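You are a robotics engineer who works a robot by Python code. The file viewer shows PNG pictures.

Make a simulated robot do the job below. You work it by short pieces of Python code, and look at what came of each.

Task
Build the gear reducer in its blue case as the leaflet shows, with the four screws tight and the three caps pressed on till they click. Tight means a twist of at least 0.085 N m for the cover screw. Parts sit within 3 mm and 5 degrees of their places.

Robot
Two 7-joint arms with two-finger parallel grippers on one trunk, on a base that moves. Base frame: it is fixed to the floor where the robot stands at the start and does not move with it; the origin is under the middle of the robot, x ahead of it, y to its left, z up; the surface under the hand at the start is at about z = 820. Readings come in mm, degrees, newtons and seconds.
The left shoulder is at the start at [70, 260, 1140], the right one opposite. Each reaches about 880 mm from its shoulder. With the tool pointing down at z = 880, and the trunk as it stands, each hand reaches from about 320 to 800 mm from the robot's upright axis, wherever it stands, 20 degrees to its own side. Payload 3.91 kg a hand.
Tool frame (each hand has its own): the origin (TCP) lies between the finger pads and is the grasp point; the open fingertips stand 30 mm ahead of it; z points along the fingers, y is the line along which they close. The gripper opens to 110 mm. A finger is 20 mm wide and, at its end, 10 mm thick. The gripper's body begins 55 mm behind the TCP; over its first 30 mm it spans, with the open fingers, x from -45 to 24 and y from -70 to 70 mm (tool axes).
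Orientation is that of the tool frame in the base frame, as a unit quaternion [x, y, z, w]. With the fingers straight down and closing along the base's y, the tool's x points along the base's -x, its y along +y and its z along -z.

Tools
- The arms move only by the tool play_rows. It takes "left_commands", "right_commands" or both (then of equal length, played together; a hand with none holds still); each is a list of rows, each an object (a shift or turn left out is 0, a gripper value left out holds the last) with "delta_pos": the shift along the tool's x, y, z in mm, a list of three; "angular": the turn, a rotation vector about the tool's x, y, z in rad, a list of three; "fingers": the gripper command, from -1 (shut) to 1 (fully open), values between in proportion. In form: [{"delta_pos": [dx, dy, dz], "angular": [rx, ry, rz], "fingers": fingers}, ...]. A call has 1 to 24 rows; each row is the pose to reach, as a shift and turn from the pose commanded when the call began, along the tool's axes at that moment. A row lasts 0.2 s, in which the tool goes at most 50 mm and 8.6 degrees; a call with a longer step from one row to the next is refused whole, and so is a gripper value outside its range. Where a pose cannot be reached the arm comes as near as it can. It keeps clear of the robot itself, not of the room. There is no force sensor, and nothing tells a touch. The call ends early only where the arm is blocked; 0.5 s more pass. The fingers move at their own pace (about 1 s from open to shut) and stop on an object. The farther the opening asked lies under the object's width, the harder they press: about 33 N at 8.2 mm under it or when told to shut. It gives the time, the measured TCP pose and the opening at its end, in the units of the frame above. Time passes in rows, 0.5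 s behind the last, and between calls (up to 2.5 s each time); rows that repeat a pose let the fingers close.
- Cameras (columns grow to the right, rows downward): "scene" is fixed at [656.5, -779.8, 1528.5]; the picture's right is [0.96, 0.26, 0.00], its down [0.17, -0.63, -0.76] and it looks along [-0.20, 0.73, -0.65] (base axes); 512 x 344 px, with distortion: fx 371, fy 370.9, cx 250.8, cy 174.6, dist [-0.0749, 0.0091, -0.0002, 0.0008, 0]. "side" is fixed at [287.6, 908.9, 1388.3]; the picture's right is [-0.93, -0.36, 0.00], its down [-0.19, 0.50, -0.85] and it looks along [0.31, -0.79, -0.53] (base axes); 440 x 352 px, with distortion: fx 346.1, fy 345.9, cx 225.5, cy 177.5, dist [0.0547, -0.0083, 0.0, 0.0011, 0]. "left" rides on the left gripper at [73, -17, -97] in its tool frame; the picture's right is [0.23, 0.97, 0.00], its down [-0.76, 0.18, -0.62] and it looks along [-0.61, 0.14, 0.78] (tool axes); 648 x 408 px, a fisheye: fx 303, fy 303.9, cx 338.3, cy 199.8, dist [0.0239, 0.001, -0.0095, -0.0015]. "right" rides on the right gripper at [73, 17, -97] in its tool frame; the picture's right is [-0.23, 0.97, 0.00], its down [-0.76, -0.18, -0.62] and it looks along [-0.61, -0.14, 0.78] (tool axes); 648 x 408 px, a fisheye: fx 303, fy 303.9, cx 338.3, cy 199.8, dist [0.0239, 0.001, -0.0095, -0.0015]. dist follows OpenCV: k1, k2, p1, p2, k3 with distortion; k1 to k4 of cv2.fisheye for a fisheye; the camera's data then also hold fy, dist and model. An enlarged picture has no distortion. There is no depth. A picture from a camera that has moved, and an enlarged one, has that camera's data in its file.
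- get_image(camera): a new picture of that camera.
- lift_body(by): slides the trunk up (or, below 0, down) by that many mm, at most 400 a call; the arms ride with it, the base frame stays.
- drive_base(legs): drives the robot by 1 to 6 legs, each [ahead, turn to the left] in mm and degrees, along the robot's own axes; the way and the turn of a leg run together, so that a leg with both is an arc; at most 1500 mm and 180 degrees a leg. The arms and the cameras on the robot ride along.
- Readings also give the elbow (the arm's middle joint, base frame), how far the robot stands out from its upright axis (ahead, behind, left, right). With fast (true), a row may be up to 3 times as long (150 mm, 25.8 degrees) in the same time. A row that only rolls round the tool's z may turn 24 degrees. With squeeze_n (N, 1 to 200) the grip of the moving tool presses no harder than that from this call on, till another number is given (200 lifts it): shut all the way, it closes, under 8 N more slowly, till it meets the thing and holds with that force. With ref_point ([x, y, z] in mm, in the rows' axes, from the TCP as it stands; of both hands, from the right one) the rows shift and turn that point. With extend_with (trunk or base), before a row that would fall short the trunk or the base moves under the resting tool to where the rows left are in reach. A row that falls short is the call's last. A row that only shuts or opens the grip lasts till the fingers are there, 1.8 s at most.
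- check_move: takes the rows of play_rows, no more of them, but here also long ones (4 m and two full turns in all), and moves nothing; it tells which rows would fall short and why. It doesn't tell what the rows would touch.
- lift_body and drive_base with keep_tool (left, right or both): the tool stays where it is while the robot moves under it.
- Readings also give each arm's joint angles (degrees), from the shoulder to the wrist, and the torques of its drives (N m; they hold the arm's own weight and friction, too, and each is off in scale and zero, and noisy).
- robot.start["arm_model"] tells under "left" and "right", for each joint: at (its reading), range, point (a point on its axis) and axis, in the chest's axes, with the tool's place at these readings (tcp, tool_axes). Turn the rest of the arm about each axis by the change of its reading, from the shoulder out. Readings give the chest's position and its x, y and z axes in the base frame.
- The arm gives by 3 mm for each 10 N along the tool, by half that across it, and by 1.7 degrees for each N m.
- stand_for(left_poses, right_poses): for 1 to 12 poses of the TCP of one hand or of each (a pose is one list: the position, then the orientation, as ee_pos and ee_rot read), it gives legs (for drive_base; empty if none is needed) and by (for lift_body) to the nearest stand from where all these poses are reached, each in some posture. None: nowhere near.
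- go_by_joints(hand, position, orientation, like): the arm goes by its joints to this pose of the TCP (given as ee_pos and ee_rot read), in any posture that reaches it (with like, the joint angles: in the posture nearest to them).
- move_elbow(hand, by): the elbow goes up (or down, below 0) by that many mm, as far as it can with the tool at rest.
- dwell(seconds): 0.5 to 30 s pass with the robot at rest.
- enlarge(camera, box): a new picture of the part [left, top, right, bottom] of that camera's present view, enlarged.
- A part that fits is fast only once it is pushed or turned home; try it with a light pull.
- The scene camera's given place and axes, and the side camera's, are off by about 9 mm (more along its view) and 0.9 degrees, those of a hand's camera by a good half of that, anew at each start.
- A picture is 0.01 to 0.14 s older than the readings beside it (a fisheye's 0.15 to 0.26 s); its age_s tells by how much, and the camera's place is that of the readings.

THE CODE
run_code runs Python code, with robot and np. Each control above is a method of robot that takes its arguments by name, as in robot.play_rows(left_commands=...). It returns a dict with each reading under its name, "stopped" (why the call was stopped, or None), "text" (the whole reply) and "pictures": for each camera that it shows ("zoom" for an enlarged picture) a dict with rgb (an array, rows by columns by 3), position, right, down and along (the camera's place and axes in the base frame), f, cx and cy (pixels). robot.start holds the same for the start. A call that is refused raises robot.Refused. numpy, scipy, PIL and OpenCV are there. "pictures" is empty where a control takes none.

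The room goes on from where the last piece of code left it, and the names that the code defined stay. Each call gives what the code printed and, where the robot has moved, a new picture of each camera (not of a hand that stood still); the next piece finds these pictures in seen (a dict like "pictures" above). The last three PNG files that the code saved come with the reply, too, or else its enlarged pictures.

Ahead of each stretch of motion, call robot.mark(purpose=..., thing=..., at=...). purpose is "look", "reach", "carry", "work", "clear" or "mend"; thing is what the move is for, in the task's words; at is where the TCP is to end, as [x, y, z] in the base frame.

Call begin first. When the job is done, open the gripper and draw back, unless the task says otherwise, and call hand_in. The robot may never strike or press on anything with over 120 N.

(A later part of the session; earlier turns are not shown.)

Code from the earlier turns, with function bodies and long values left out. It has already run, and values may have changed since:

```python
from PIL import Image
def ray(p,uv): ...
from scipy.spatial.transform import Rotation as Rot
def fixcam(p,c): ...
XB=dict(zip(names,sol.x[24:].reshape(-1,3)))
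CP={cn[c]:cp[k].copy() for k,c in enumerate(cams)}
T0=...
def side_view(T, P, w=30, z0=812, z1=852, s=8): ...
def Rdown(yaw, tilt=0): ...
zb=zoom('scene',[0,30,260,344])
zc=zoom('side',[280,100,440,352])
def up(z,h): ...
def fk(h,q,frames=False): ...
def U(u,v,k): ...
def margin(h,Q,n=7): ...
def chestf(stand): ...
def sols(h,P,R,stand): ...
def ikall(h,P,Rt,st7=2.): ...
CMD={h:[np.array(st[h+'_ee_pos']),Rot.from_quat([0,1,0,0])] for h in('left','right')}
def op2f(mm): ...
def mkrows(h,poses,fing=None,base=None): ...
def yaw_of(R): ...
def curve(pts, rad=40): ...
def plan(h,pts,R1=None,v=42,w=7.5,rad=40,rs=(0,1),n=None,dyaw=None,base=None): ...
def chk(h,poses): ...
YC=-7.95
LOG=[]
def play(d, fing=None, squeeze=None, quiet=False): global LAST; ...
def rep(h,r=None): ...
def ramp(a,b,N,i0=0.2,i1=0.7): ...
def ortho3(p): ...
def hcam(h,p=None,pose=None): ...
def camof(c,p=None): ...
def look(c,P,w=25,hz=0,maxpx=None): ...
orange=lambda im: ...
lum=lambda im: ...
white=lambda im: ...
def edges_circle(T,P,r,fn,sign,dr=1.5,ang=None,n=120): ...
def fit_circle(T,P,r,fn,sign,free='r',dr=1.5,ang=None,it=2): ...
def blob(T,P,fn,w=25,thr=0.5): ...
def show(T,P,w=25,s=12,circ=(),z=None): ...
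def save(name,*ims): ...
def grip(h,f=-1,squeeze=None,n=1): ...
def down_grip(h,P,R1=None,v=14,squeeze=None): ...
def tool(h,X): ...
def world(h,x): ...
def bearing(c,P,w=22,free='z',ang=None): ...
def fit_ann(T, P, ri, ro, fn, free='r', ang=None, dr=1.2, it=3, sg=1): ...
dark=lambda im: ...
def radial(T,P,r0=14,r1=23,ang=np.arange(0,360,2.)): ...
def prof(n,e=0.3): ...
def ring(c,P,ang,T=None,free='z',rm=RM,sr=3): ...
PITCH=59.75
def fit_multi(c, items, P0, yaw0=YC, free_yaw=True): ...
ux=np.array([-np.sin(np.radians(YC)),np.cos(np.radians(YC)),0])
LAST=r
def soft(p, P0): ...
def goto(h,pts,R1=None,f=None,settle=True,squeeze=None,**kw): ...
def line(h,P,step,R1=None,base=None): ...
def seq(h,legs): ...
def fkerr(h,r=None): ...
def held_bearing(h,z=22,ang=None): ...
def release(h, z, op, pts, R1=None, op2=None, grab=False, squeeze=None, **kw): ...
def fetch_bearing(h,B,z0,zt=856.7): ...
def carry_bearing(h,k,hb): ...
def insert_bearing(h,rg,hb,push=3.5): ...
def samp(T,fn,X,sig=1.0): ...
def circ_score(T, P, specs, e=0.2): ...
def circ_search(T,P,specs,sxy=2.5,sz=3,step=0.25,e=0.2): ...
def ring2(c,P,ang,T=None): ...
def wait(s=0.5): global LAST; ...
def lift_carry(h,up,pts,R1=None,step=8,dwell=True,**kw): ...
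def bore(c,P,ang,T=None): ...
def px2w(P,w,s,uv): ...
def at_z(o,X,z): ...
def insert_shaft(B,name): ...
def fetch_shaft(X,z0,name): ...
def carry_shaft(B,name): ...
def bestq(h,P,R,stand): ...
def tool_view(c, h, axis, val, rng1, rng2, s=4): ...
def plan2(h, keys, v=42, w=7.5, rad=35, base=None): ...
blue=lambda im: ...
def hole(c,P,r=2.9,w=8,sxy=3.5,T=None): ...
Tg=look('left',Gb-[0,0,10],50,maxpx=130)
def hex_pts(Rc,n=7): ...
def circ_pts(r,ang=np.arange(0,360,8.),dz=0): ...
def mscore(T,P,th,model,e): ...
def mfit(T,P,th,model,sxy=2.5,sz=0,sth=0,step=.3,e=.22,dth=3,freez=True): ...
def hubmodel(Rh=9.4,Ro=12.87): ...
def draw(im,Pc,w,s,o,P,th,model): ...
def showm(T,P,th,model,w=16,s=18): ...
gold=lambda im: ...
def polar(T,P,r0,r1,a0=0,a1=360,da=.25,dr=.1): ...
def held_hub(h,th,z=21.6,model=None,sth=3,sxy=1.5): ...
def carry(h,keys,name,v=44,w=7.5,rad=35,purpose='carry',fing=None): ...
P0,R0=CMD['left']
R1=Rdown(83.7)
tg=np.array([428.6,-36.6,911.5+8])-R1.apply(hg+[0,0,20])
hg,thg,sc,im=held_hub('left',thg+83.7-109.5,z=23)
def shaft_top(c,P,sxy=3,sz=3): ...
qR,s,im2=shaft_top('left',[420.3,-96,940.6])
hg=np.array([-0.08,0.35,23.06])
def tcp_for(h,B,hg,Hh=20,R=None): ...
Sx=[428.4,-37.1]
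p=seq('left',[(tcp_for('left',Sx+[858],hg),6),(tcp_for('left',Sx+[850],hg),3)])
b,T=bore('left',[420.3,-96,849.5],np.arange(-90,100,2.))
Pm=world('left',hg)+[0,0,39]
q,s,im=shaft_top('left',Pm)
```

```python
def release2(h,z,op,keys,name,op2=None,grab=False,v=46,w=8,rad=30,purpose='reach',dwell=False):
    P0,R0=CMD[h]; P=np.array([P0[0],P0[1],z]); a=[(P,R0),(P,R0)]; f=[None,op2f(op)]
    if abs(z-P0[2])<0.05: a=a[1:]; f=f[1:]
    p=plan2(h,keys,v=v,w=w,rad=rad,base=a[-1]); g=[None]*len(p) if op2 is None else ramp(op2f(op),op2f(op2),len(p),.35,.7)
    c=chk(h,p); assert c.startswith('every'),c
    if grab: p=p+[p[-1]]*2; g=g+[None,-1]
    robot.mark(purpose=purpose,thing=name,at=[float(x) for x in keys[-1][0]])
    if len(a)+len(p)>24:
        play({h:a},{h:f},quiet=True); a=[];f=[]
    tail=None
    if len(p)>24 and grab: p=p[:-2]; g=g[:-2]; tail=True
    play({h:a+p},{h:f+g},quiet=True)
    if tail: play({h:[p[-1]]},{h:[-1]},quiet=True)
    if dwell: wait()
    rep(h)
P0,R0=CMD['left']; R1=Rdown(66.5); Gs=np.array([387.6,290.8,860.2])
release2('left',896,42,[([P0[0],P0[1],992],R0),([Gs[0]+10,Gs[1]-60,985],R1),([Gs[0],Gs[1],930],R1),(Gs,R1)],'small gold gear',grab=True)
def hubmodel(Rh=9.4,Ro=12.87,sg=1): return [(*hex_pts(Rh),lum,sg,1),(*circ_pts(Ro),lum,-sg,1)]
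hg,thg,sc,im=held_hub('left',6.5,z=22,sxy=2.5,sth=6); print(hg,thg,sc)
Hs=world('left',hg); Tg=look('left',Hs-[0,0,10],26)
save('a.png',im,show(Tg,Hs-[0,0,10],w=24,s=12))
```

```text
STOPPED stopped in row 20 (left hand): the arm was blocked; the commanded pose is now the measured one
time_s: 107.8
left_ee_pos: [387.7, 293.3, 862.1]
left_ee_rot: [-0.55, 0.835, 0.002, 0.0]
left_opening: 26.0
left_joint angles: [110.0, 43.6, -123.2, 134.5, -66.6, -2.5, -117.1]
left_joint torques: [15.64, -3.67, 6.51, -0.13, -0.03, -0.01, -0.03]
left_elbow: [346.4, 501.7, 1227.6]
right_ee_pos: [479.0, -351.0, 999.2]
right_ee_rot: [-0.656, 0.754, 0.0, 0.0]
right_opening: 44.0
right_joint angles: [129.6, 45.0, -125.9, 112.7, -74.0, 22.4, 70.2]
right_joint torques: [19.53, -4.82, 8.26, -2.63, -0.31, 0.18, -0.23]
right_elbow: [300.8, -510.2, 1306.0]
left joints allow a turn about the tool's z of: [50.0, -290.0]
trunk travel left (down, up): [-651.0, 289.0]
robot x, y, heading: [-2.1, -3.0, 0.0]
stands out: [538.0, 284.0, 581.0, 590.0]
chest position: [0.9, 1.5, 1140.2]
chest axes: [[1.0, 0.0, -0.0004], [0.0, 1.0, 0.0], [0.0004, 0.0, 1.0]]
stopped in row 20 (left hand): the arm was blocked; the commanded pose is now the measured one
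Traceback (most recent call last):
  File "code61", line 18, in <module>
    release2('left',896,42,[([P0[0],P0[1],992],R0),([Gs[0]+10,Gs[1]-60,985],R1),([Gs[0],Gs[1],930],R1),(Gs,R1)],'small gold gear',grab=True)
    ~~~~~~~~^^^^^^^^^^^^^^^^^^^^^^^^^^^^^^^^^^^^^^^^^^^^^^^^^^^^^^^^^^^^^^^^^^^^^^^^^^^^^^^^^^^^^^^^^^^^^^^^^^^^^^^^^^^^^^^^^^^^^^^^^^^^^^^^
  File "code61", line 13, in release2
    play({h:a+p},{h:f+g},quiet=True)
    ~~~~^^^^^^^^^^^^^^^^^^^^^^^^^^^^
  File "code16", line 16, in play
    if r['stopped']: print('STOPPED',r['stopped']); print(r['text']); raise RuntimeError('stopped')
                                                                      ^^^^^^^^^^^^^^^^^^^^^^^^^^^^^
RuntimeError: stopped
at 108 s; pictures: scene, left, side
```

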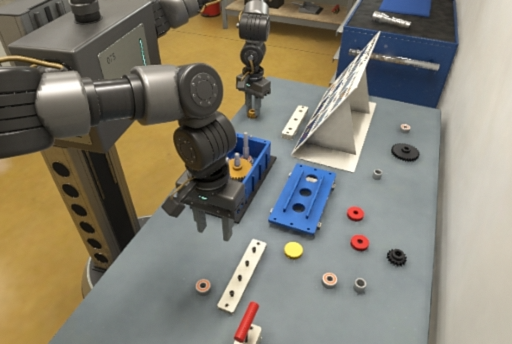

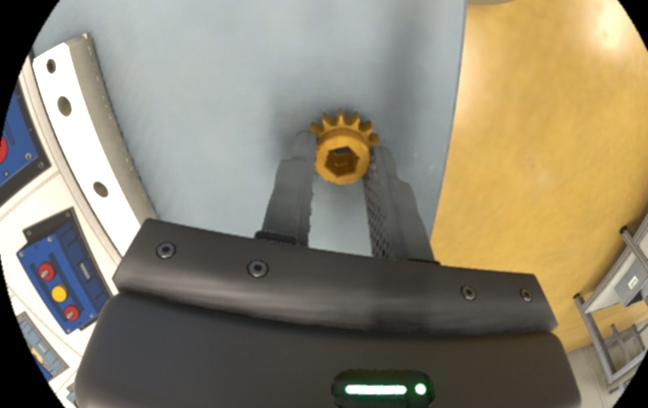

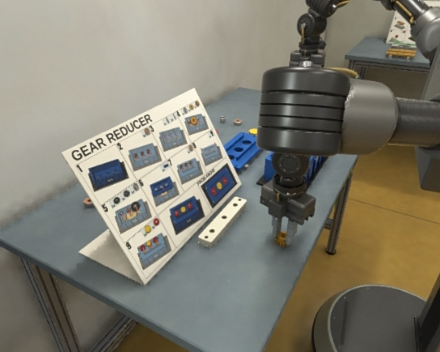

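```python
def resync(h,r):
    global LAST
    LAST=r; CMD[h]=[np.array(r[h+'_ee_pos'],float),Rot.from_quat(r[h+'_ee_rot'])]
def play(d,fing=None,squeeze=None,quiet=False):
    N=max(len(v) for v in d.values()); fing=fing or {}
    d={h:list(v)+[v[-1]]*(N-len(v)) for h,v in d.items()}
    fing={h:list(v)+[None]*(N-len(v)) for h,v in fing.items()}
    global LAST
    nch=int(np.ceil(N/24)); cuts=np.linspace(0,N,nch+1).round().astype(int)
    for a,b in zip(cuts[:-1],cuts[1:]):
        kw={h+'_commands':mkrows(h,d[h][a:b],fing[h][a:b] if h in fing else None) for h in d}
        if squeeze is not None: kw['squeeze_n']=squeeze
        r=robot.play_rows(**kw); LAST=r
        for h in d: CMD[h]=[np.array(d[h][b-1][0],float),d[h][b-1][1]]
        LOG.append((r['time_s'],{h:(CMD[h][0].copy(),CMD[h][1]) for h in d},{k:v for k,v in r.items() if k not in('pictures',)}))
        if r['stopped']:
            print('STOPPED',r['stopped'],'of',b-a,'rows')
            for h in d: rep(h); resync(h,r)
            raise RuntimeError('stopped')
    if not quiet:
        for h in d: rep(h)
    return r
r=wait(); resync('left',r); rep('left'); print(r['left_joint torques'],fkerr('left'),yaw_of(CMD['left'][1]),CMD['left'][1].apply([0,0,1])*57.3)
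def hubmodel(Rh=9.4,Ro=12.87,sg=1): return [(*hex_pts(Rh),lum,sg,1),(*circ_pts(Ro),lum,-sg,1)]
hg,thg,sc,im=held_hub('left',6.5,z=22,sxy=2.5,sth=6); print(hg,thg,sc)
Hs=world('left',hg); Tg=look('left',Hs-[0,0,10],26)
save('a.png',im,show(Tg,Hs-[0,0,10],w=24,s=12))
save('b.png',up(look('side',Hs-[0,0,20],35,hz=50)[0],600),up(look('scene',Hs-[0,0,20],35,hz=50)[0],600))
```

```text
left t 108.3 pos [387.7 293.2 861.9] err [0. 0. 0.] rot err [0. 0. 0.] open 26.0 q [109.9, 43.6, -123.2, 134.4, -66.6, -2.5, -117.1] chest [0.8, 1.6, 1140.3]
[15.07, -3.49, 6.46, -0.14, 0.03, -0.14, -0.01] [0.04 1.06 0.11] 66.74461539047954 [ -0.13   0.19 -57.3 ]
[ 1.18  0.19 22.25] 3.5 6.39
at 108 s; pictures: scene, side, a.png, b.png
```

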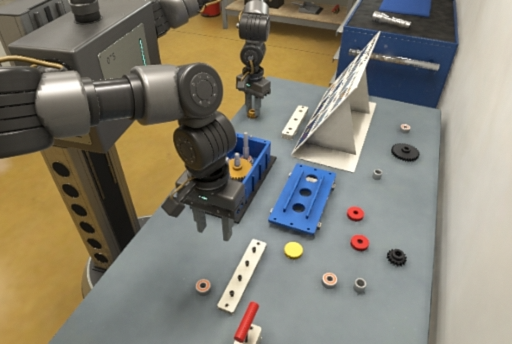

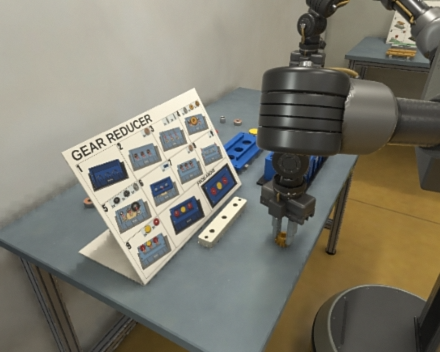

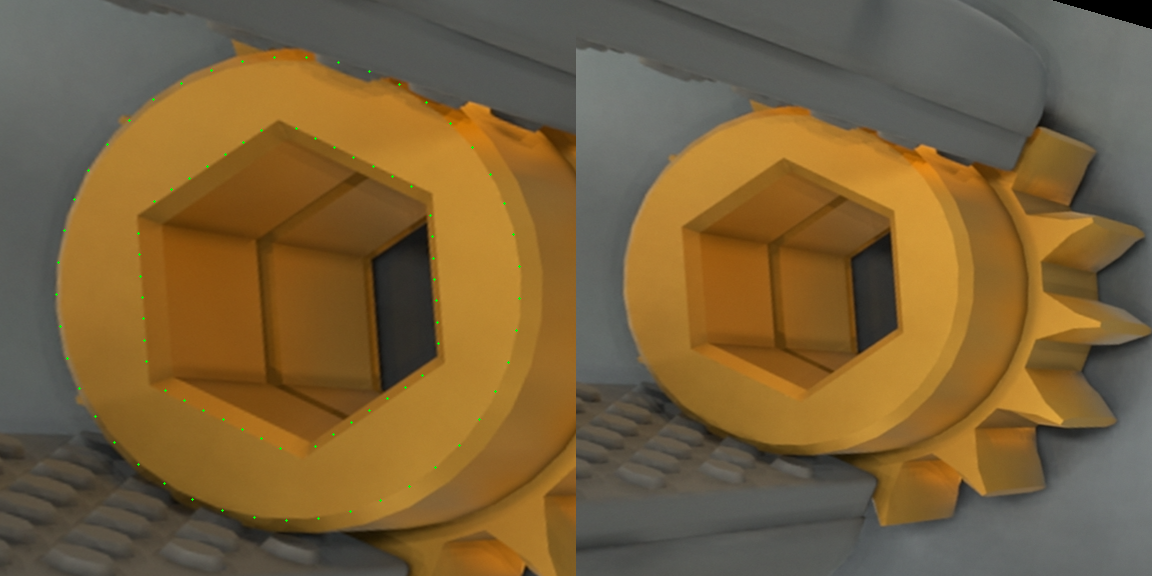

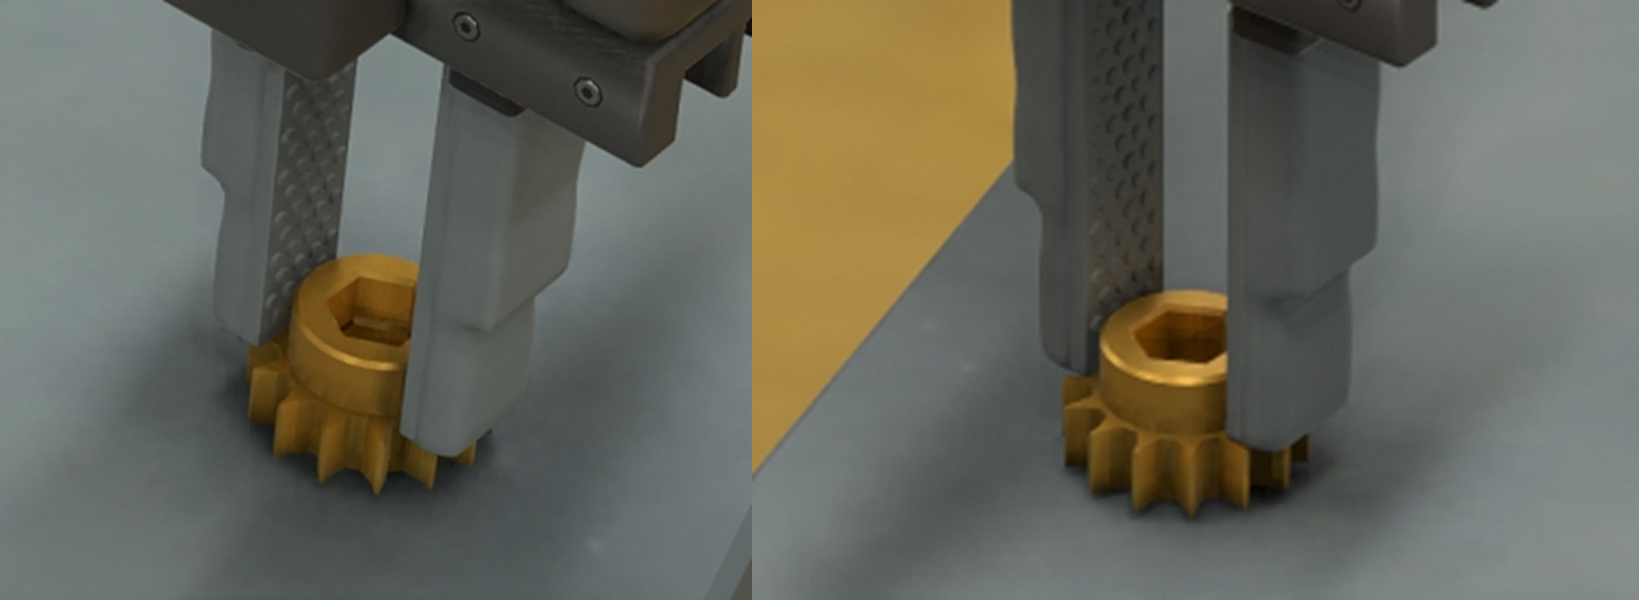

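```python
hg=np.array([1.25,0.19,22.25]); P0,R0=CMD['left']; R1=Rdown(85.0)
tg=tcp_for('left',[436.8,21.9,940.6+8],hg,R=R1)
carry('left',[([P0[0],P0[1],935],R0),([430,110,1003],R1),([tg[0],tg[1],1003],R1),(tg,R1)],'small gold gear to the left shaft',rad=30)
qM,s,im2=shaft_top('left',[428.5,-37.3,911.7]); print('M top',qM,s,qM+ux*PITCH)
Pm=np.array([437.3,21.6,940.6])
Cg=np.array([qM[0],qM[1],qM[2]-48.9]); Tg=look('left',Cg+ux*20,40,maxpx=120)
save('a.png',im2,*[side_view(look(c,Pm-[0,0,90],25,hz=125,maxpx=70),Pm,w=25,z0=850,z1=975,s=6) for c in('scene','side')],show(Tg,Cg+ux*20,w=40,s=9))
Image.fromarray(polar(Tg,Cg,36,48,0,180,.125,.05)).save('b.png')
print(world('left',hg))
```

```text
left t 111.9 pos [436.6  23.1 990.7] err [-0.5 -0.  -0.1] rot err [ 0.01  0.32 -0.11] open 26.0 q [120.4, 3.5, -106.5, 108.9, -66.2, 24.2, -79.1] chest [0.7, 1.3, 1139.8]
M top [430.09 -36.6  912.2 ] 10.62 [438.36  22.58 912.2 ]
[436.8  21.9 968.6]
at 112 s; pictures: scene, left, side, a.png, b.png
```

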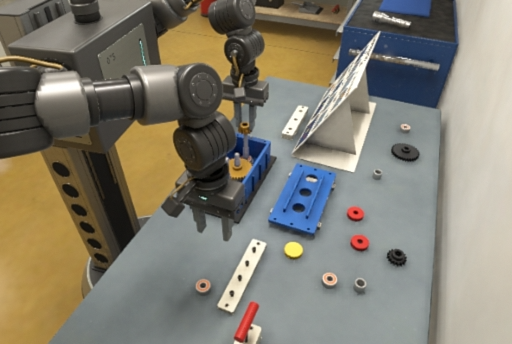

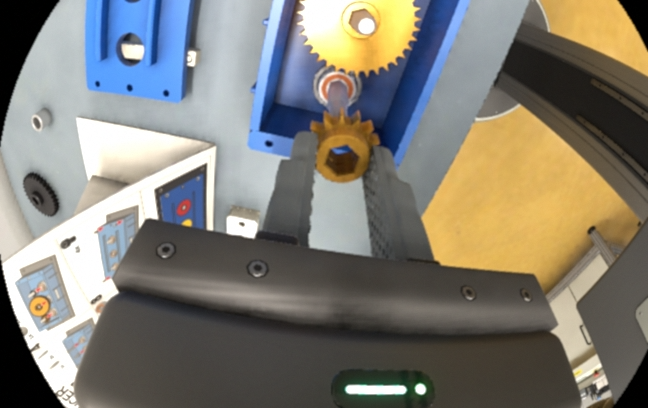

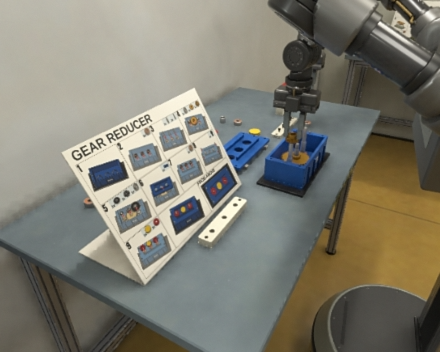

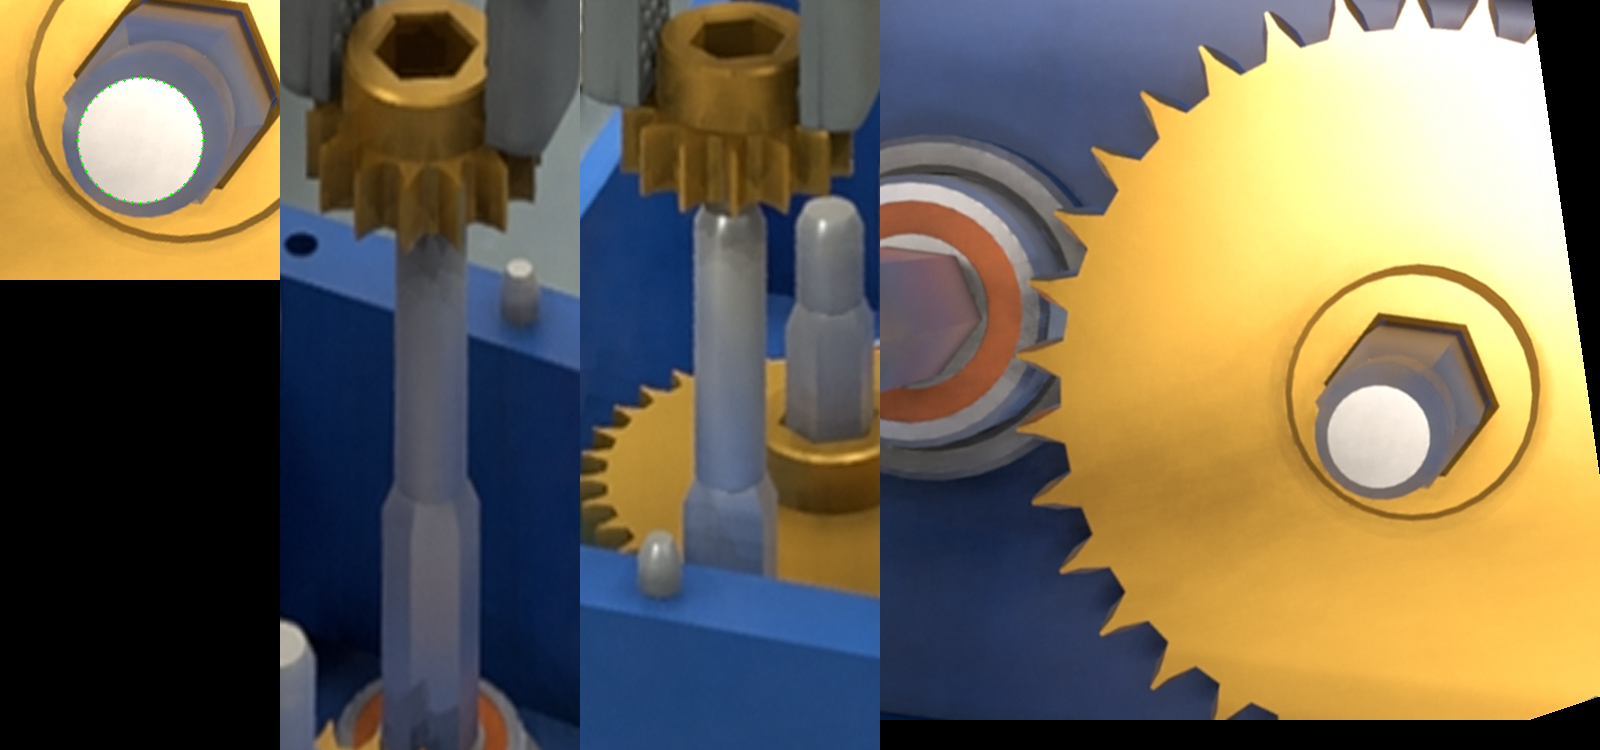

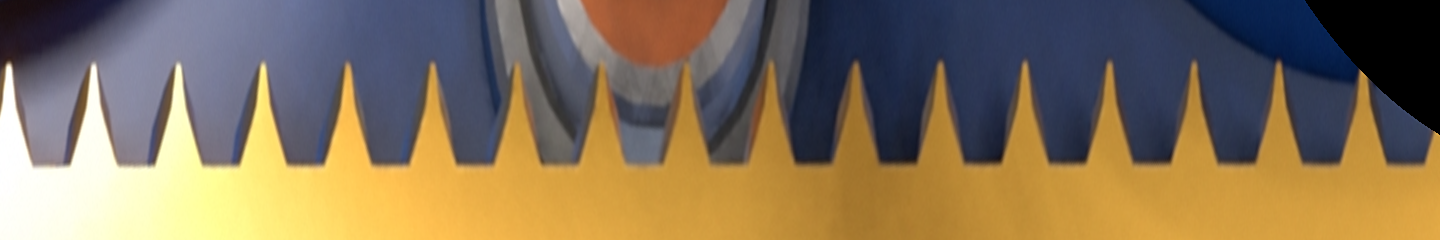

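```python
Sx=[437.6,22.4]; R1=Rdown(83.8)
robot.mark(purpose='work',thing='small gold gear onto the left shaft',at=list(tcp_for('left',Sx+[852],hg)))
p=seq('left',[(tcp_for('left',Sx+[943],hg,R=R1),6,R1),(tcp_for('left',Sx+[935],hg,R=R1),4),(tcp_for('left',Sx+[899],hg,R=R1),9),(tcp_for('left',Sx+[886],hg,R=R1),3.3)])
play({'left':p}); print(fkerr('left'),LAST['left_joint torques'])
```

```text
left t 114.5 pos [438.5  22.7 927.6] err [ 0.6 -0.9 -0.6] rot err [0.09 0.24 0.04] open 26.0 q [113.4, 2.2, -110.2, 109.3, -64.3, 16.2, -79.7] chest [0.8, 1.4, 1139.8]
[-0.06  0.73 -0.43] [18.13, 1.9, 7.17, -2.58, 0.07, -0.15, 0.0]
at 115 s; pictures: scene, left, side
```

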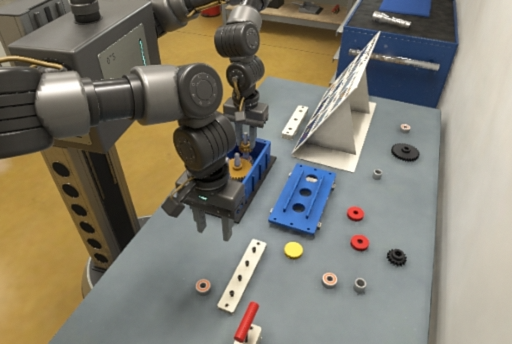

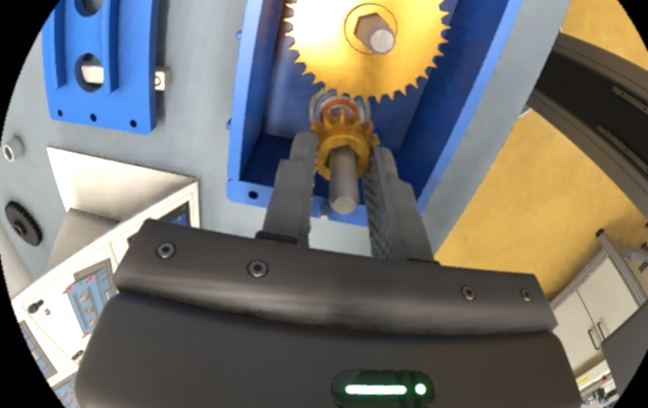

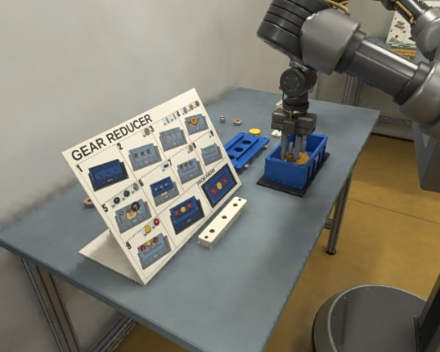

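```python
R1=Rdown(96.3); Sx=[437.7,22.6]
p=seq('left',[(tcp_for('left',Sx+[867],hg,R=R1),5,R1),(tcp_for('left',Sx+[857],hg,R=R1),3)])
play({'left':p}); e=fkerr('left'); print(e)
if LAST['left_ee_pos'][2]-CMD['left'][0][2]<2.5:
    play({'left':seq('left',[(tcp_for('left',Sx+[850.5],hg,R=R1),3)])}); wait(); print(fkerr('left'))
qM,s,im2=shaft_top('left',[429.5,-37,909.5]); print('M top',qM,s,'hub top below M top',qM[2]-world('left',hg)[2])
C=world('left',hg)-[0,0,10]-ux*17; T=look('left',C,25); save('a.png',show(T,C,w=25,s=14))
```

```text
left t 116.5 pos [437.   24.2 900.7] err [-0.8  0.3  1.5] rot err [ 0.25 -0.07 -0.3 ] open 26.0 q [110.4, 1.6, -111.8, 109.4, -63.6, 12.4, -67.2] chest [-0.3, -0.2, 1138.0]
[-2.28 -0.6  -0.04]
left t 117.3 pos [437.5  23.3 896.9] err [-0.3 -0.6  4.1] rot err [ 0.09 -0.08 -0.3 ] open 26.0 q [109.9, 1.5, -112.1, 109.1, -63.5, 12.0, -67.4] chest [-0.5, -0.7, 1140.0]
[-1.23 -0.63  4.7 ]
M top [430.54 -37.61 907.05] 10.25 hub top below M top 36.554823945901376
at 118 s; pictures: scene, left, side, a.png
```

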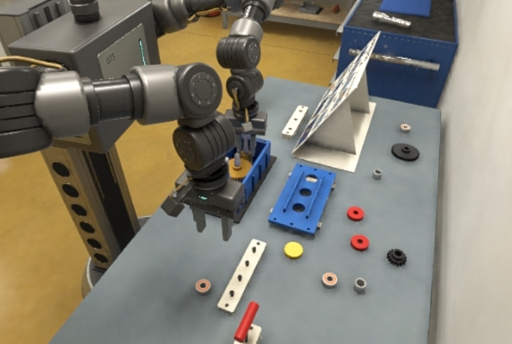

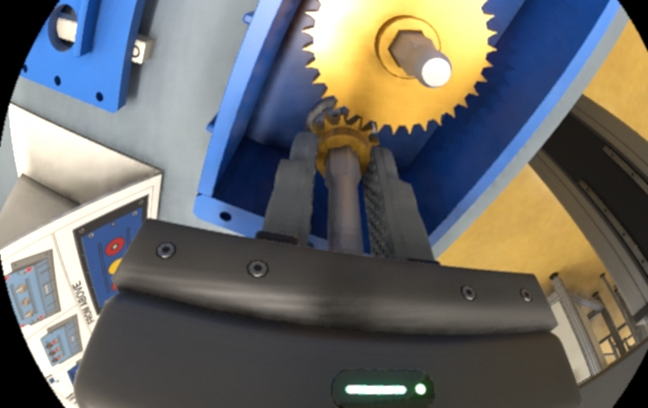

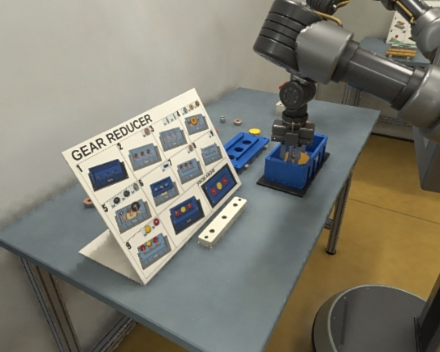

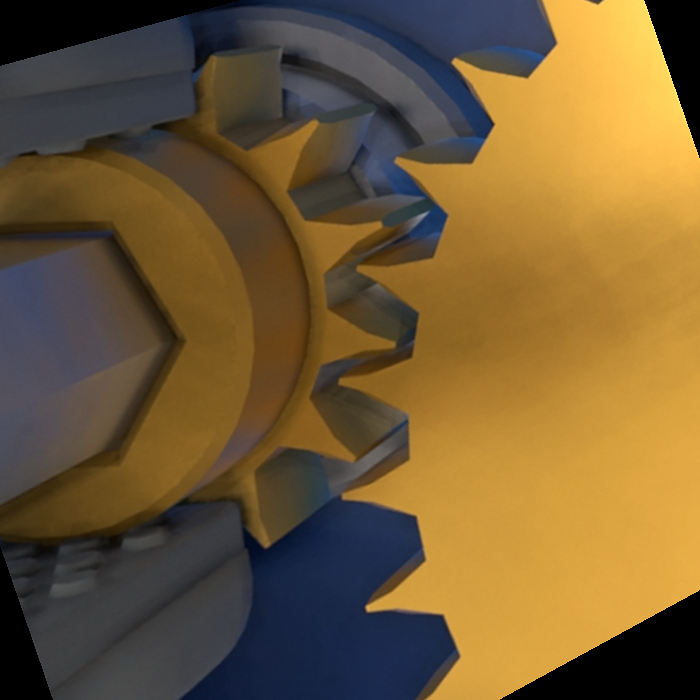

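```python
k=1032/346;k2=1056/351
def line2(p1,uv1,p2,uv2):
    d1=ray(p1,[uv1])[0][:2]; d2=ray(p2,[uv2])[0][:2]; t=np.linalg.solve(np.c_[d1,-d2],p2['position'][:2]-p1['position'][:2]); return p1['position'][:2]+d1*t[0]
B_=fixcam(zb,CP['scene']); C_=fixcam(zc,CP['side'])
print('column front',line2(B_,U(480,500,k),C_,U(1250,795,k2)),line2(B_,U(460,430,k),C_,U(1300,675,k2)))
ims=[]
for n in('sp1','sp2'):
    Tn=look('scene',XB[n]-[0,0,22],16,hz=24); ims.append(side_view(Tn,XB[n],w=16,z0=800,z1=860,s=10)); ims.append(side_view(T0['right'],XB[n],w=16,z0=800,z1=860,s=10))
save('a.png',*ims)
LF=np.array([[555,104,820],[615,516,820],[763.5,493,1084],[702,76,1085]]); LB=np.array([[745,75,820],[805,490,820]])
uu,vv=np.meshgrid(np.linspace(0,1,30),np.linspace(0,1,20)); uu=uu.ravel()[:,None];vv=vv.ravel()[:,None]
LP=np.vstack([(LF[0]*(1-uu)+LF[1]*uu)*(1-vv)+(LF[3]*(1-uu)+LF[2]*uu)*vv,(LB[0]*(1-uu)+LB[1]*uu)*(1-vv)+(LF[3]*(1-uu)+LF[2]*uu)*vv])
def segd(a,b,X):
    t=np.clip(((X-a)@(b-a))/((b-a)@(b-a)),0,1); return np.linalg.norm(X-a-t[:,None]*(b-a),axis=1).min()
def clear(h,q,stand):
    o,Rc=chestf(stand); P,Rt,pts,axs=fk(h,q,True); pts=pts@Rc.T+o; P=Rc@P+o; Rt=Rc@Rt; axs=axs@Rc.T
    cam=P+Rt@np.array([85,-20 if h=='left' else 17,-100])
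    return dict(upper=segd(pts[1],pts[3],LP)-65,fore=segd(pts[3],pts[4],LP)-50,w5=segd(pts[4]-axs[4]*15,pts[4]+axs[4]*15,LP)-48,w6=segd(pts[5]-axs[5]*15,pts[5]+axs[5]*15,LP)-48,hand=segd(P+Rt@[0,-35,-80],P+Rt@[0,35,-80],LP)-40,cam=segd(cam,cam+1e-3,LP)-30)
for n in('kBig','bF','sp2'):
  for stand in[(200,0,0,1140),(200,0,0,1260),(250,0,0,1140),(250,0,0,1260),(250,0,0,1360),(290,0,0,1260)]:
    Q=sols('left',XB[n]+[0,0,22],Rdown(82).as_matrix(),stand)
    if len(Q): Q=Q[(Q[:,2]<-60)&(Q[:,4]<0)&(margin('left',Q)>0)]
    if len(Q)==0: print(n,stand,None); continue
    cl=np.array([min(clear('left',q,stand).values()) for q in Q]); i=np.argmax(margin('left',Q))
    print(n,stand,'margin',int(margin('left',Q[i])),np.round(Q[i]),{a:int(b) for a,b in clear('left',Q[i],stand).items()},'range',int(cl.min()),int(cl.max()))
```

```text
column front [-16.25  53.01] [-13.19  51.95]
kBig (200, 0, 0, 1140) margin 15 [  97.    2. -131.   38.  -68.   36. -148.] {'upper': 47, 'fore': 10, 'w5': 91, 'w6': 100, 'hand': 69, 'cam': 137} range -6 20
kBig (200, 0, 0, 1260) margin 3 [  82.   -4. -144.   22.  -55.   43. -144.] {'upper': 64, 'fore': 17, 'w5': 84, 'w6': 101, 'hand': 69, 'cam': 137} range 13 25
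kBig (250, 0, 0, 1140) margin 19 [ 103.   13. -127.   67.  -62.   25. -132.] {'upper': 65, 'fore': 41, 'w5': 90, 'w6': 103, 'hand': 69, 'cam': 137} range 11 50
kBig (250, 0, 0, 1260) margin 22 [  87.   11. -122.   54.  -61.   16. -140.] {'upper': 80, 'fore': 56, 'w5': 102, 'w6': 102, 'hand': 69, 'cam': 137} range 14 65
kBig (250, 0, 0, 1360) margin 22 [  73.    2. -125.   28.  -56.   21. -150.] {'upper': 91, 'fore': 57, 'w5': 104, 'w6': 100, 'hand': 69, 'cam': 137} range 51 63
kBig (290, 0, 0, 1260) margin 24 [  90.   16. -123.   71.  -59.   10. -131.] {'upper': 91, 'fore': 73, 'w5': 104, 'w6': 103, 'hand': 69, 'cam': 137} range 13 69
bF (200, 0, 0, 1140) margin 10 [  95.   11. -137.   30.  -68.   41. -162.] {'upper': 46, 'fore': -2, 'w5': 88, 'w6': 85, 'hand': 55, 'cam': 123} range -13 6
bF (200, 0, 0, 1260) None
bF (250, 0, 0, 1140) margin 18 [ 102.   24. -128.   62.  -65.   24. -148.] {'upper': 68, 'fore': 27, 'w5': 86, 'w6': 86, 'hand': 55, 'cam': 123} range 4 36
bF (250, 0, 0, 1260) margin 20 [  87.   21. -126.   51.  -58.   20. -152.] {'upper': 88, 'fore': 45, 'w5': 91, 'w6': 86, 'hand': 55, 'cam': 123} range 24 51
bF (250, 0, 0, 1360) margin 14 [  72.   11. -133.   25.  -50.   30. -156.] {'upper': 91, 'fore': 43, 'w5': 88, 'w6': 86, 'hand': 56, 'cam': 123} range 39 47
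bF (290, 0, 0, 1260) margin 24 [  88.   28. -122.   67.  -59.   11. -146.] {'upper': 92, 'fore': 56, 'w5': 95, 'w6': 87, 'hand': 55, 'cam': 123} range 10 55
sp2 (200, 0, 0, 1140) margin 21 [ 104.   -1. -125.   69.  -61.   25. -116.] {'upper': 85, 'fore': 19, 'w5': 23, 'w6': 44, 'hand': 7, 'cam': 99} range 6 7
sp2 (200, 0, 0, 1260) margin 20 [  87.   -2. -121.   55.  -62.   14. -126.] {'upper': 93, 'fore': 31, 'w5': 39, 'w6': 42, 'hand': 7, 'cam': 99} range 7 7
sp2 (250, 0, 0, 1140) margin 23 [ 106.    3. -123.   85.  -59.   18. -106.] {'upper': 83, 'fore': 33, 'w5': 28, 'w6': 46, 'hand': 7, 'cam': 99} range 7 7
sp2 (250, 0, 0, 1260) margin 24 [  89.    2. -121.   74.  -60.    7. -114.] {'upper': 92, 'fore': 46, 'w5': 44, 'w6': 44, 'hand': 7, 'cam': 99} range 7 7
sp2 (250, 0, 0, 1360) margin 22 [  74.   -0. -115.   56.  -60.    0. -128.] {'upper': 99, 'fore': 48, 'w5': 55, 'w6': 41, 'hand': 7, 'cam': 99} range 2 7
sp2 (290, 0, 0, 1260) margin 25 [  91.    4. -122.   86.  -58.    3. -106.] {'upper': 98, 'fore': 56, 'w5': 49, 'w6': 46, 'hand': 7, 'cam': 99} range 7 7
at 118 s; pictures: a.png
```

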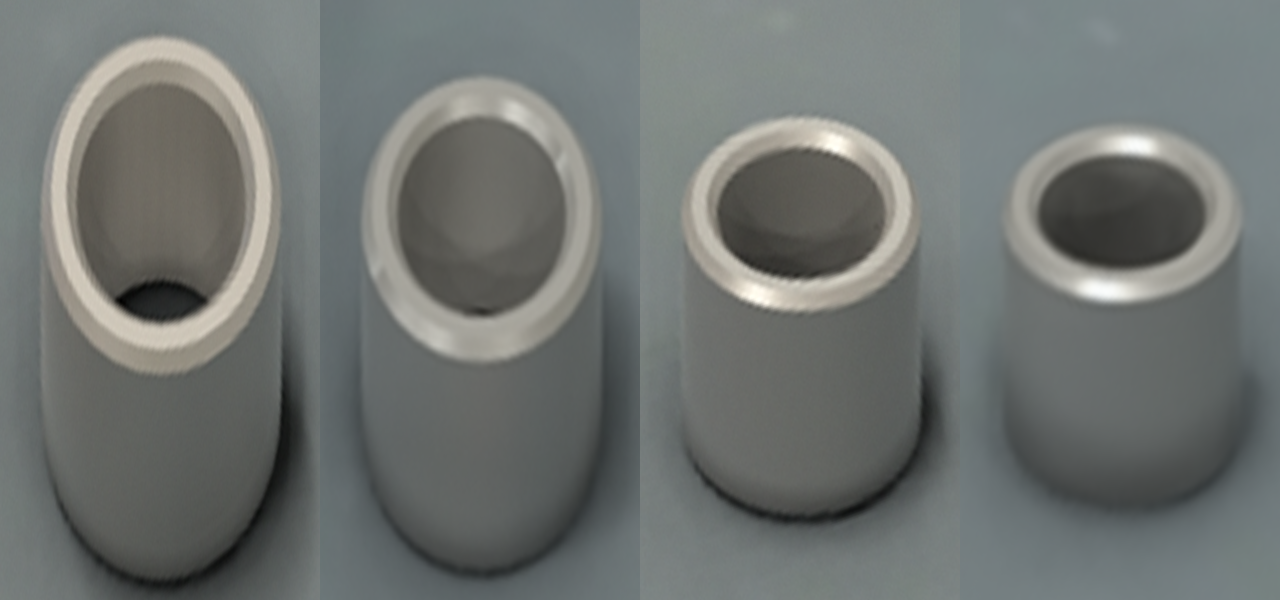

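```python
P0,R0=CMD['left']; R1=Rdown(YC+90)
release2('left',896,38,[([P0[0],P0[1],1000],R0),([545,65,1032],R1)],'small gold gear',purpose='clear')
def body_moved(r,d_nom):
    global LAST
    old=LAST; LAST=r
    Ro=np.array(old['chest axes']).T; Rn=np.array(r['chest axes']).T
    dy=np.arctan2(Rn[1,0],Rn[0,0])-np.arctan2(Ro[1,0],Ro[0,0]); D=Rot.from_euler('z',dy)
    for h in CMD:
        a=np.array(r['chest position'])+D.apply(CMD[h][0]-np.array(old['chest position']))
        b=np.array(r[h+'_ee_pos']); P=(a+b)/2
        if d_nom[2]==0: P[2]=CMD[h][0][2]
        elif abs(P[2]-CMD[h][0][2]-d_nom[2])<3: P[2]=CMD[h][0][2]+d_nom[2]; P[:2]=CMD[h][0][:2]
        print(h,'by chest',a,'read',b,'->',P,'turn',np.degrees(dy))
        CMD[h]=[P,D*CMD[h][1]]
    print(r['robot x, y, heading'],r['stopped'])
def lift(by): body_moved(robot.lift_body(by=by),[0,0,by])
def drive(d): body_moved(robot.drive_base(legs=[[d,0]]),[d,0,0])
robot.mark(purpose='reach',thing='the two spacers',at=[745,65,1152])
lift(120); drive(200); rep('left'); rep('right')
```

```text
left t 120.3 pos [ 545.1   63.9 1032.4] err [ 0.1 -1.1  0.4] rot err [-0.23  0.26  0.08] open 37.8 q [123.9, 4.0, -117.3, 86.3, -67.4, 35.6, -106.6] chest [-0.2, -0.4, 1139.9]
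left by chest [ 546.4   65.3 1152.2] read [ 544.8   63.6 1152.7] -> [ 545.   65. 1152.] turn 0.0
right by chest [ 481.4 -349.7 1120.2] read [ 479.  -351.5 1117.7] -> [ 480. -350. 1120.] turn 0.0
[-2.1, -3.0, 0.0] None
left by chest [ 746.3    65.42 1152.3 ] read [ 747.4   65.5 1151.7] -> [ 746.85   65.46 1152.  ] turn 0.08594360481195855
right by chest [ 681.92 -349.68 1120.3 ] read [ 682.2 -350.4 1117.8] -> [ 682.06 -350.04 1120.  ] turn 0.08594360481195855
[201.3, 0.6, 0.1] None
left t 124.5 pos [ 747.4   65.5 1151.7] err [ 0.5  0.  -0.3] rot err [-0.3   0.35  0.32] open 37.8 q [124.1, 4.0, -117.6, 86.6, -67.0, 35.7, -106.2] chest [202.6, -0.5, 1260.4]
right t 124.5 pos [ 682.2 -350.4 1117.8] err [ 0.1 -0.4 -2.2] rot err [-0.08  0.09 -0.09] open 44.0 q [129.8, 44.9, -126.2, 112.8, -73.7, 22.5, 70.2] chest [202.6, -0.5, 1260.4]
at 124 s; pictures: scene, right, left, side
```

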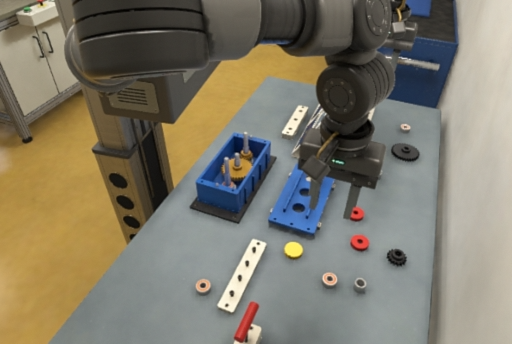

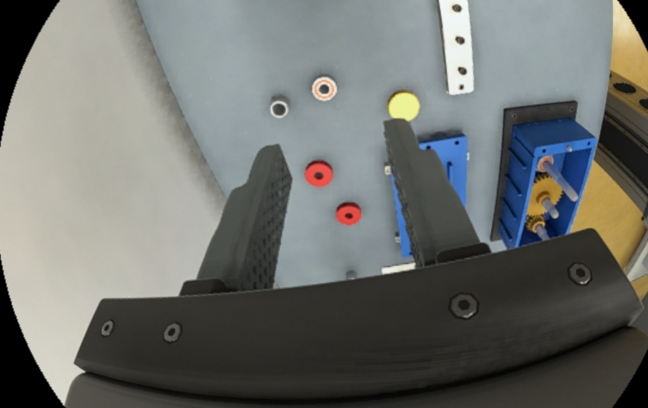

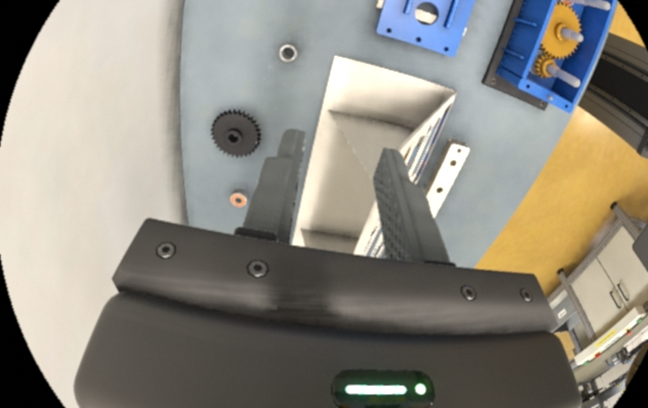

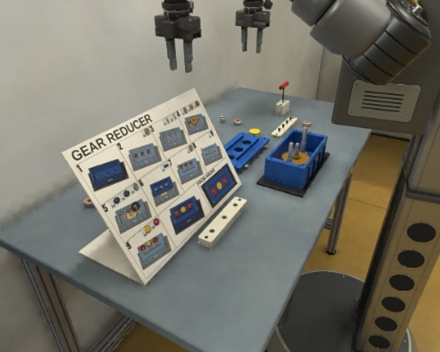

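```python
def spmodel(): return [(*circ_pts(11.2),lum,0,1),(*circ_pts(9.35),lum,0,.7),(*circ_pts(8.5,dz=-.9),lum,1,1)]
ims=[]; SP={}
for h,n in(('right','sp1'),('left','sp2')):
    T=look(h,XB[n],20); P,_,sc=mfit(T,XB[n]*[1,1,0]+[0,0,840.3],0,spmodel(),sxy=4,freez=False); SP[n]=P; print(n,P,sc,XB[n]); ims.append(showm(T,P,0,spmodel(),w=16,s=12))
for h,n,th in(('left','kBig',0),):
    T=look(h,XB[n],22); m=[(*hex_pts(9.4),lum,0,1),(*circ_pts(12.87),lum,0,.7)]; P,t,sc=mfit(T,XB[n],th,m,sxy=4,step=.5,sth=9,freez=False); print(n,P,t,sc); ims.append(np.clip(showm(T,P,t,m,w=16,s=12)*2.,0,255).astype(np.uint8))
for h,n,th in(('right','kSm',-15),):
    T=look(h,XB[n],22); ims.append(np.clip(show(T,XB[n],w=16,s=12)*2.,0,255).astype(np.uint8))
save('a.png',*ims)
T=look('left',XB['bF'],22); print(fit_ann(T,blob(T,XB['bF'],orange),9.04,12.88,orange))
stand=(202.6,-.5,0.1,1260)
Q=sols('left',SP['sp2']+[0,0,21],Rdown(82).as_matrix(),stand); Q=Q[(Q[:,2]<-60)&(Q[:,4]<0)&(margin('left',Q)>0)]
for q in Q[np.argsort(Q[:,4])][::5]: print(np.round(q),{a:int(b) for a,b in clear('left',q,stand).items()})
```

```text
sp1 [ 780.17 -303.28  840.3 ] 12.31 [ 775.79 -303.59  839.74]
sp2 [811.27  74.02 840.3 ] 13.43 [807.89  71.65 838.89]
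kBig [896.14 208.55 838.72] -1.24 3.67
(array([902.38, 338.98, 834.2 ]), np.float64(10.998), np.float64(1.867), 0.058, 240)
[  74.   -1.  -80.   42.  -84.  -18. -148.] {'upper': 49, 'fore': 8, 'w5': 74, 'w6': 41, 'hand': 9, 'cam': 100}
[  76.   -1.  -90.   44.  -81.  -10. -144.] {'upper': 55, 'fore': 16, 'w5': 68, 'w6': 42, 'hand': 9, 'cam': 100}
[  79.   -1.  -98.   47.  -77.   -3. -140.] {'upper': 62, 'fore': 22, 'w5': 62, 'w6': 42, 'hand': 9, 'cam': 100}
[  81.   -1. -105.   50.  -73.    3. -136.] {'upper': 70, 'fore': 27, 'w5': 56, 'w6': 43, 'hand': 9, 'cam': 100}
[  85.   -1. -115.   53.  -67.   10. -130.] {'upper': 83, 'fore': 31, 'w5': 47, 'w6': 44, 'hand': 9, 'cam': 100}
[  87.   -2. -122.   56.  -61.   15. -125.] {'upper': 94, 'fore': 32, 'w5': 40, 'w6': 45, 'hand': 9, 'cam': 100}
[  90.   -4. -131.   59.  -54.   20. -119.] {'upper': 108, 'fore': 32, 'w5': 32, 'w6': 46, 'hand': 9, 'cam': 100}
[  93.   -6. -139.   62.  -45.   24. -112.] {'upper': 123, 'fore': 30, 'w5': 24, 'w6': 48, 'hand': 9, 'cam': 100}
at 124 s; pictures: a.png
```

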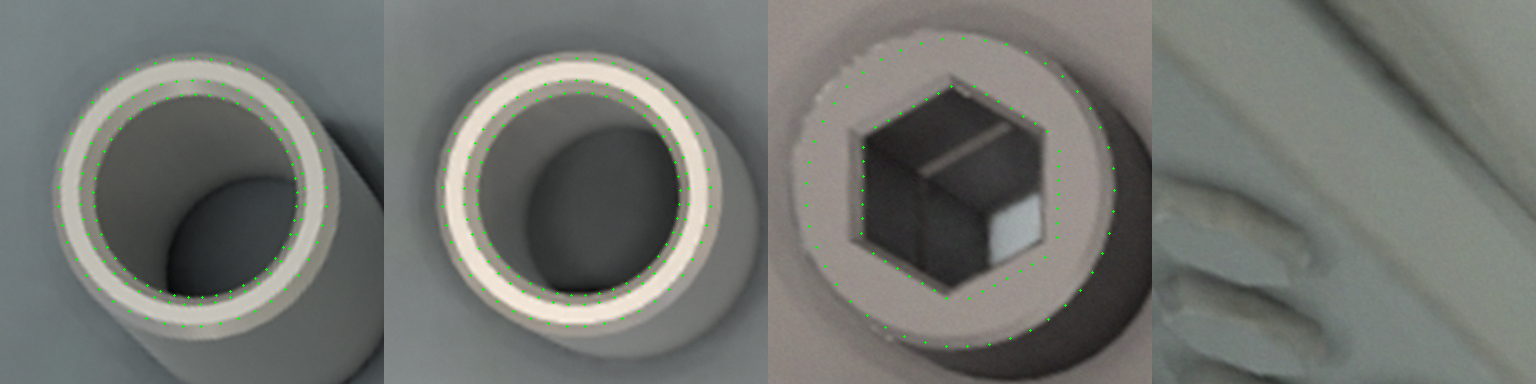

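```python
R1=Rdown(YC+90); A1=np.array([777,-303.5,888]); A2=np.array([809,73,888])
pr=plan2('right',[(A1+[-10,-5,110],R1),(A1,R1)],v=38); pl=plan2('left',[(A2+[3,0,235],R1),(A2+[0,0,60],R1),(A2,R1)],v=38,rad=25)
print(len(pr),len(pl),chk('right',pr),chk('left',pl))
robot.mark(purpose='reach',thing='the two spacers',at=list(A2))
play({'right':pr,'left':pl},{'right':ramp(op2f(44),op2f(38),len(pr))},quiet=True); wait(); rep('left'); rep('right')
stand=(*LAST['chest position'][:2],0.1,LAST['chest position'][2]); print(clear('left',LAST['left_joint angles'],stand))
def spmodel(): return [(*circ_pts(10.9),lum,-1,1),(*circ_pts(9.45),lum,1,1)]
ims=[]
for h,n,A in(('right','sp1',A1),('left','sp2',A2)):
    P=A*[1,1,0]+[0,0,840.3]; T=look(h,P,20); P,_,sc=mfit(T,P,0,spmodel(),sxy=4,freez=False); SP[n]=P; print(n,P,sc); ims.append(showm(T,P,0,spmodel(),w=16,s=18))
save('a.png',*ims)
```

```text
11 12 every row is in reach every row is in reach
left t 127.7 pos [806.7  72.8 887.7] err [-2.3 -0.2 -0.3] rot err [-0.31  0.18  0.41] open 37.8 q [92.8, -2.1, -127.0, 62.3, -57.1, 19.2, -118.6] chest [200.4, -0.7, 1259.2]
right t 127.7 pos [ 774.1 -303.4  885.7] err [-2.9  0.1 -2.3] rot err [ 0.09  0.08 -0.08] open 37.7 q [94.7, 30.4, -124.8, 83.2, -58.1, 7.7, 61.6] chest [200.4, -0.7, 1259.2]
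{'upper': np.float64(125.01328253267192), 'fore': np.float64(50.66784459739712), 'w5': np.float64(44.46431018833373), 'w6': np.float64(46.16885012761986), 'hand': np.float64(9.153896699318508), 'cam': np.float64(101.16627323967555)}
sp1 [ 778.7  -302.26  840.3 ] 6.69
sp2 [812.07  71.61 840.3 ] 3.49
at 128 s; pictures: scene, right, left, side, a.png
```

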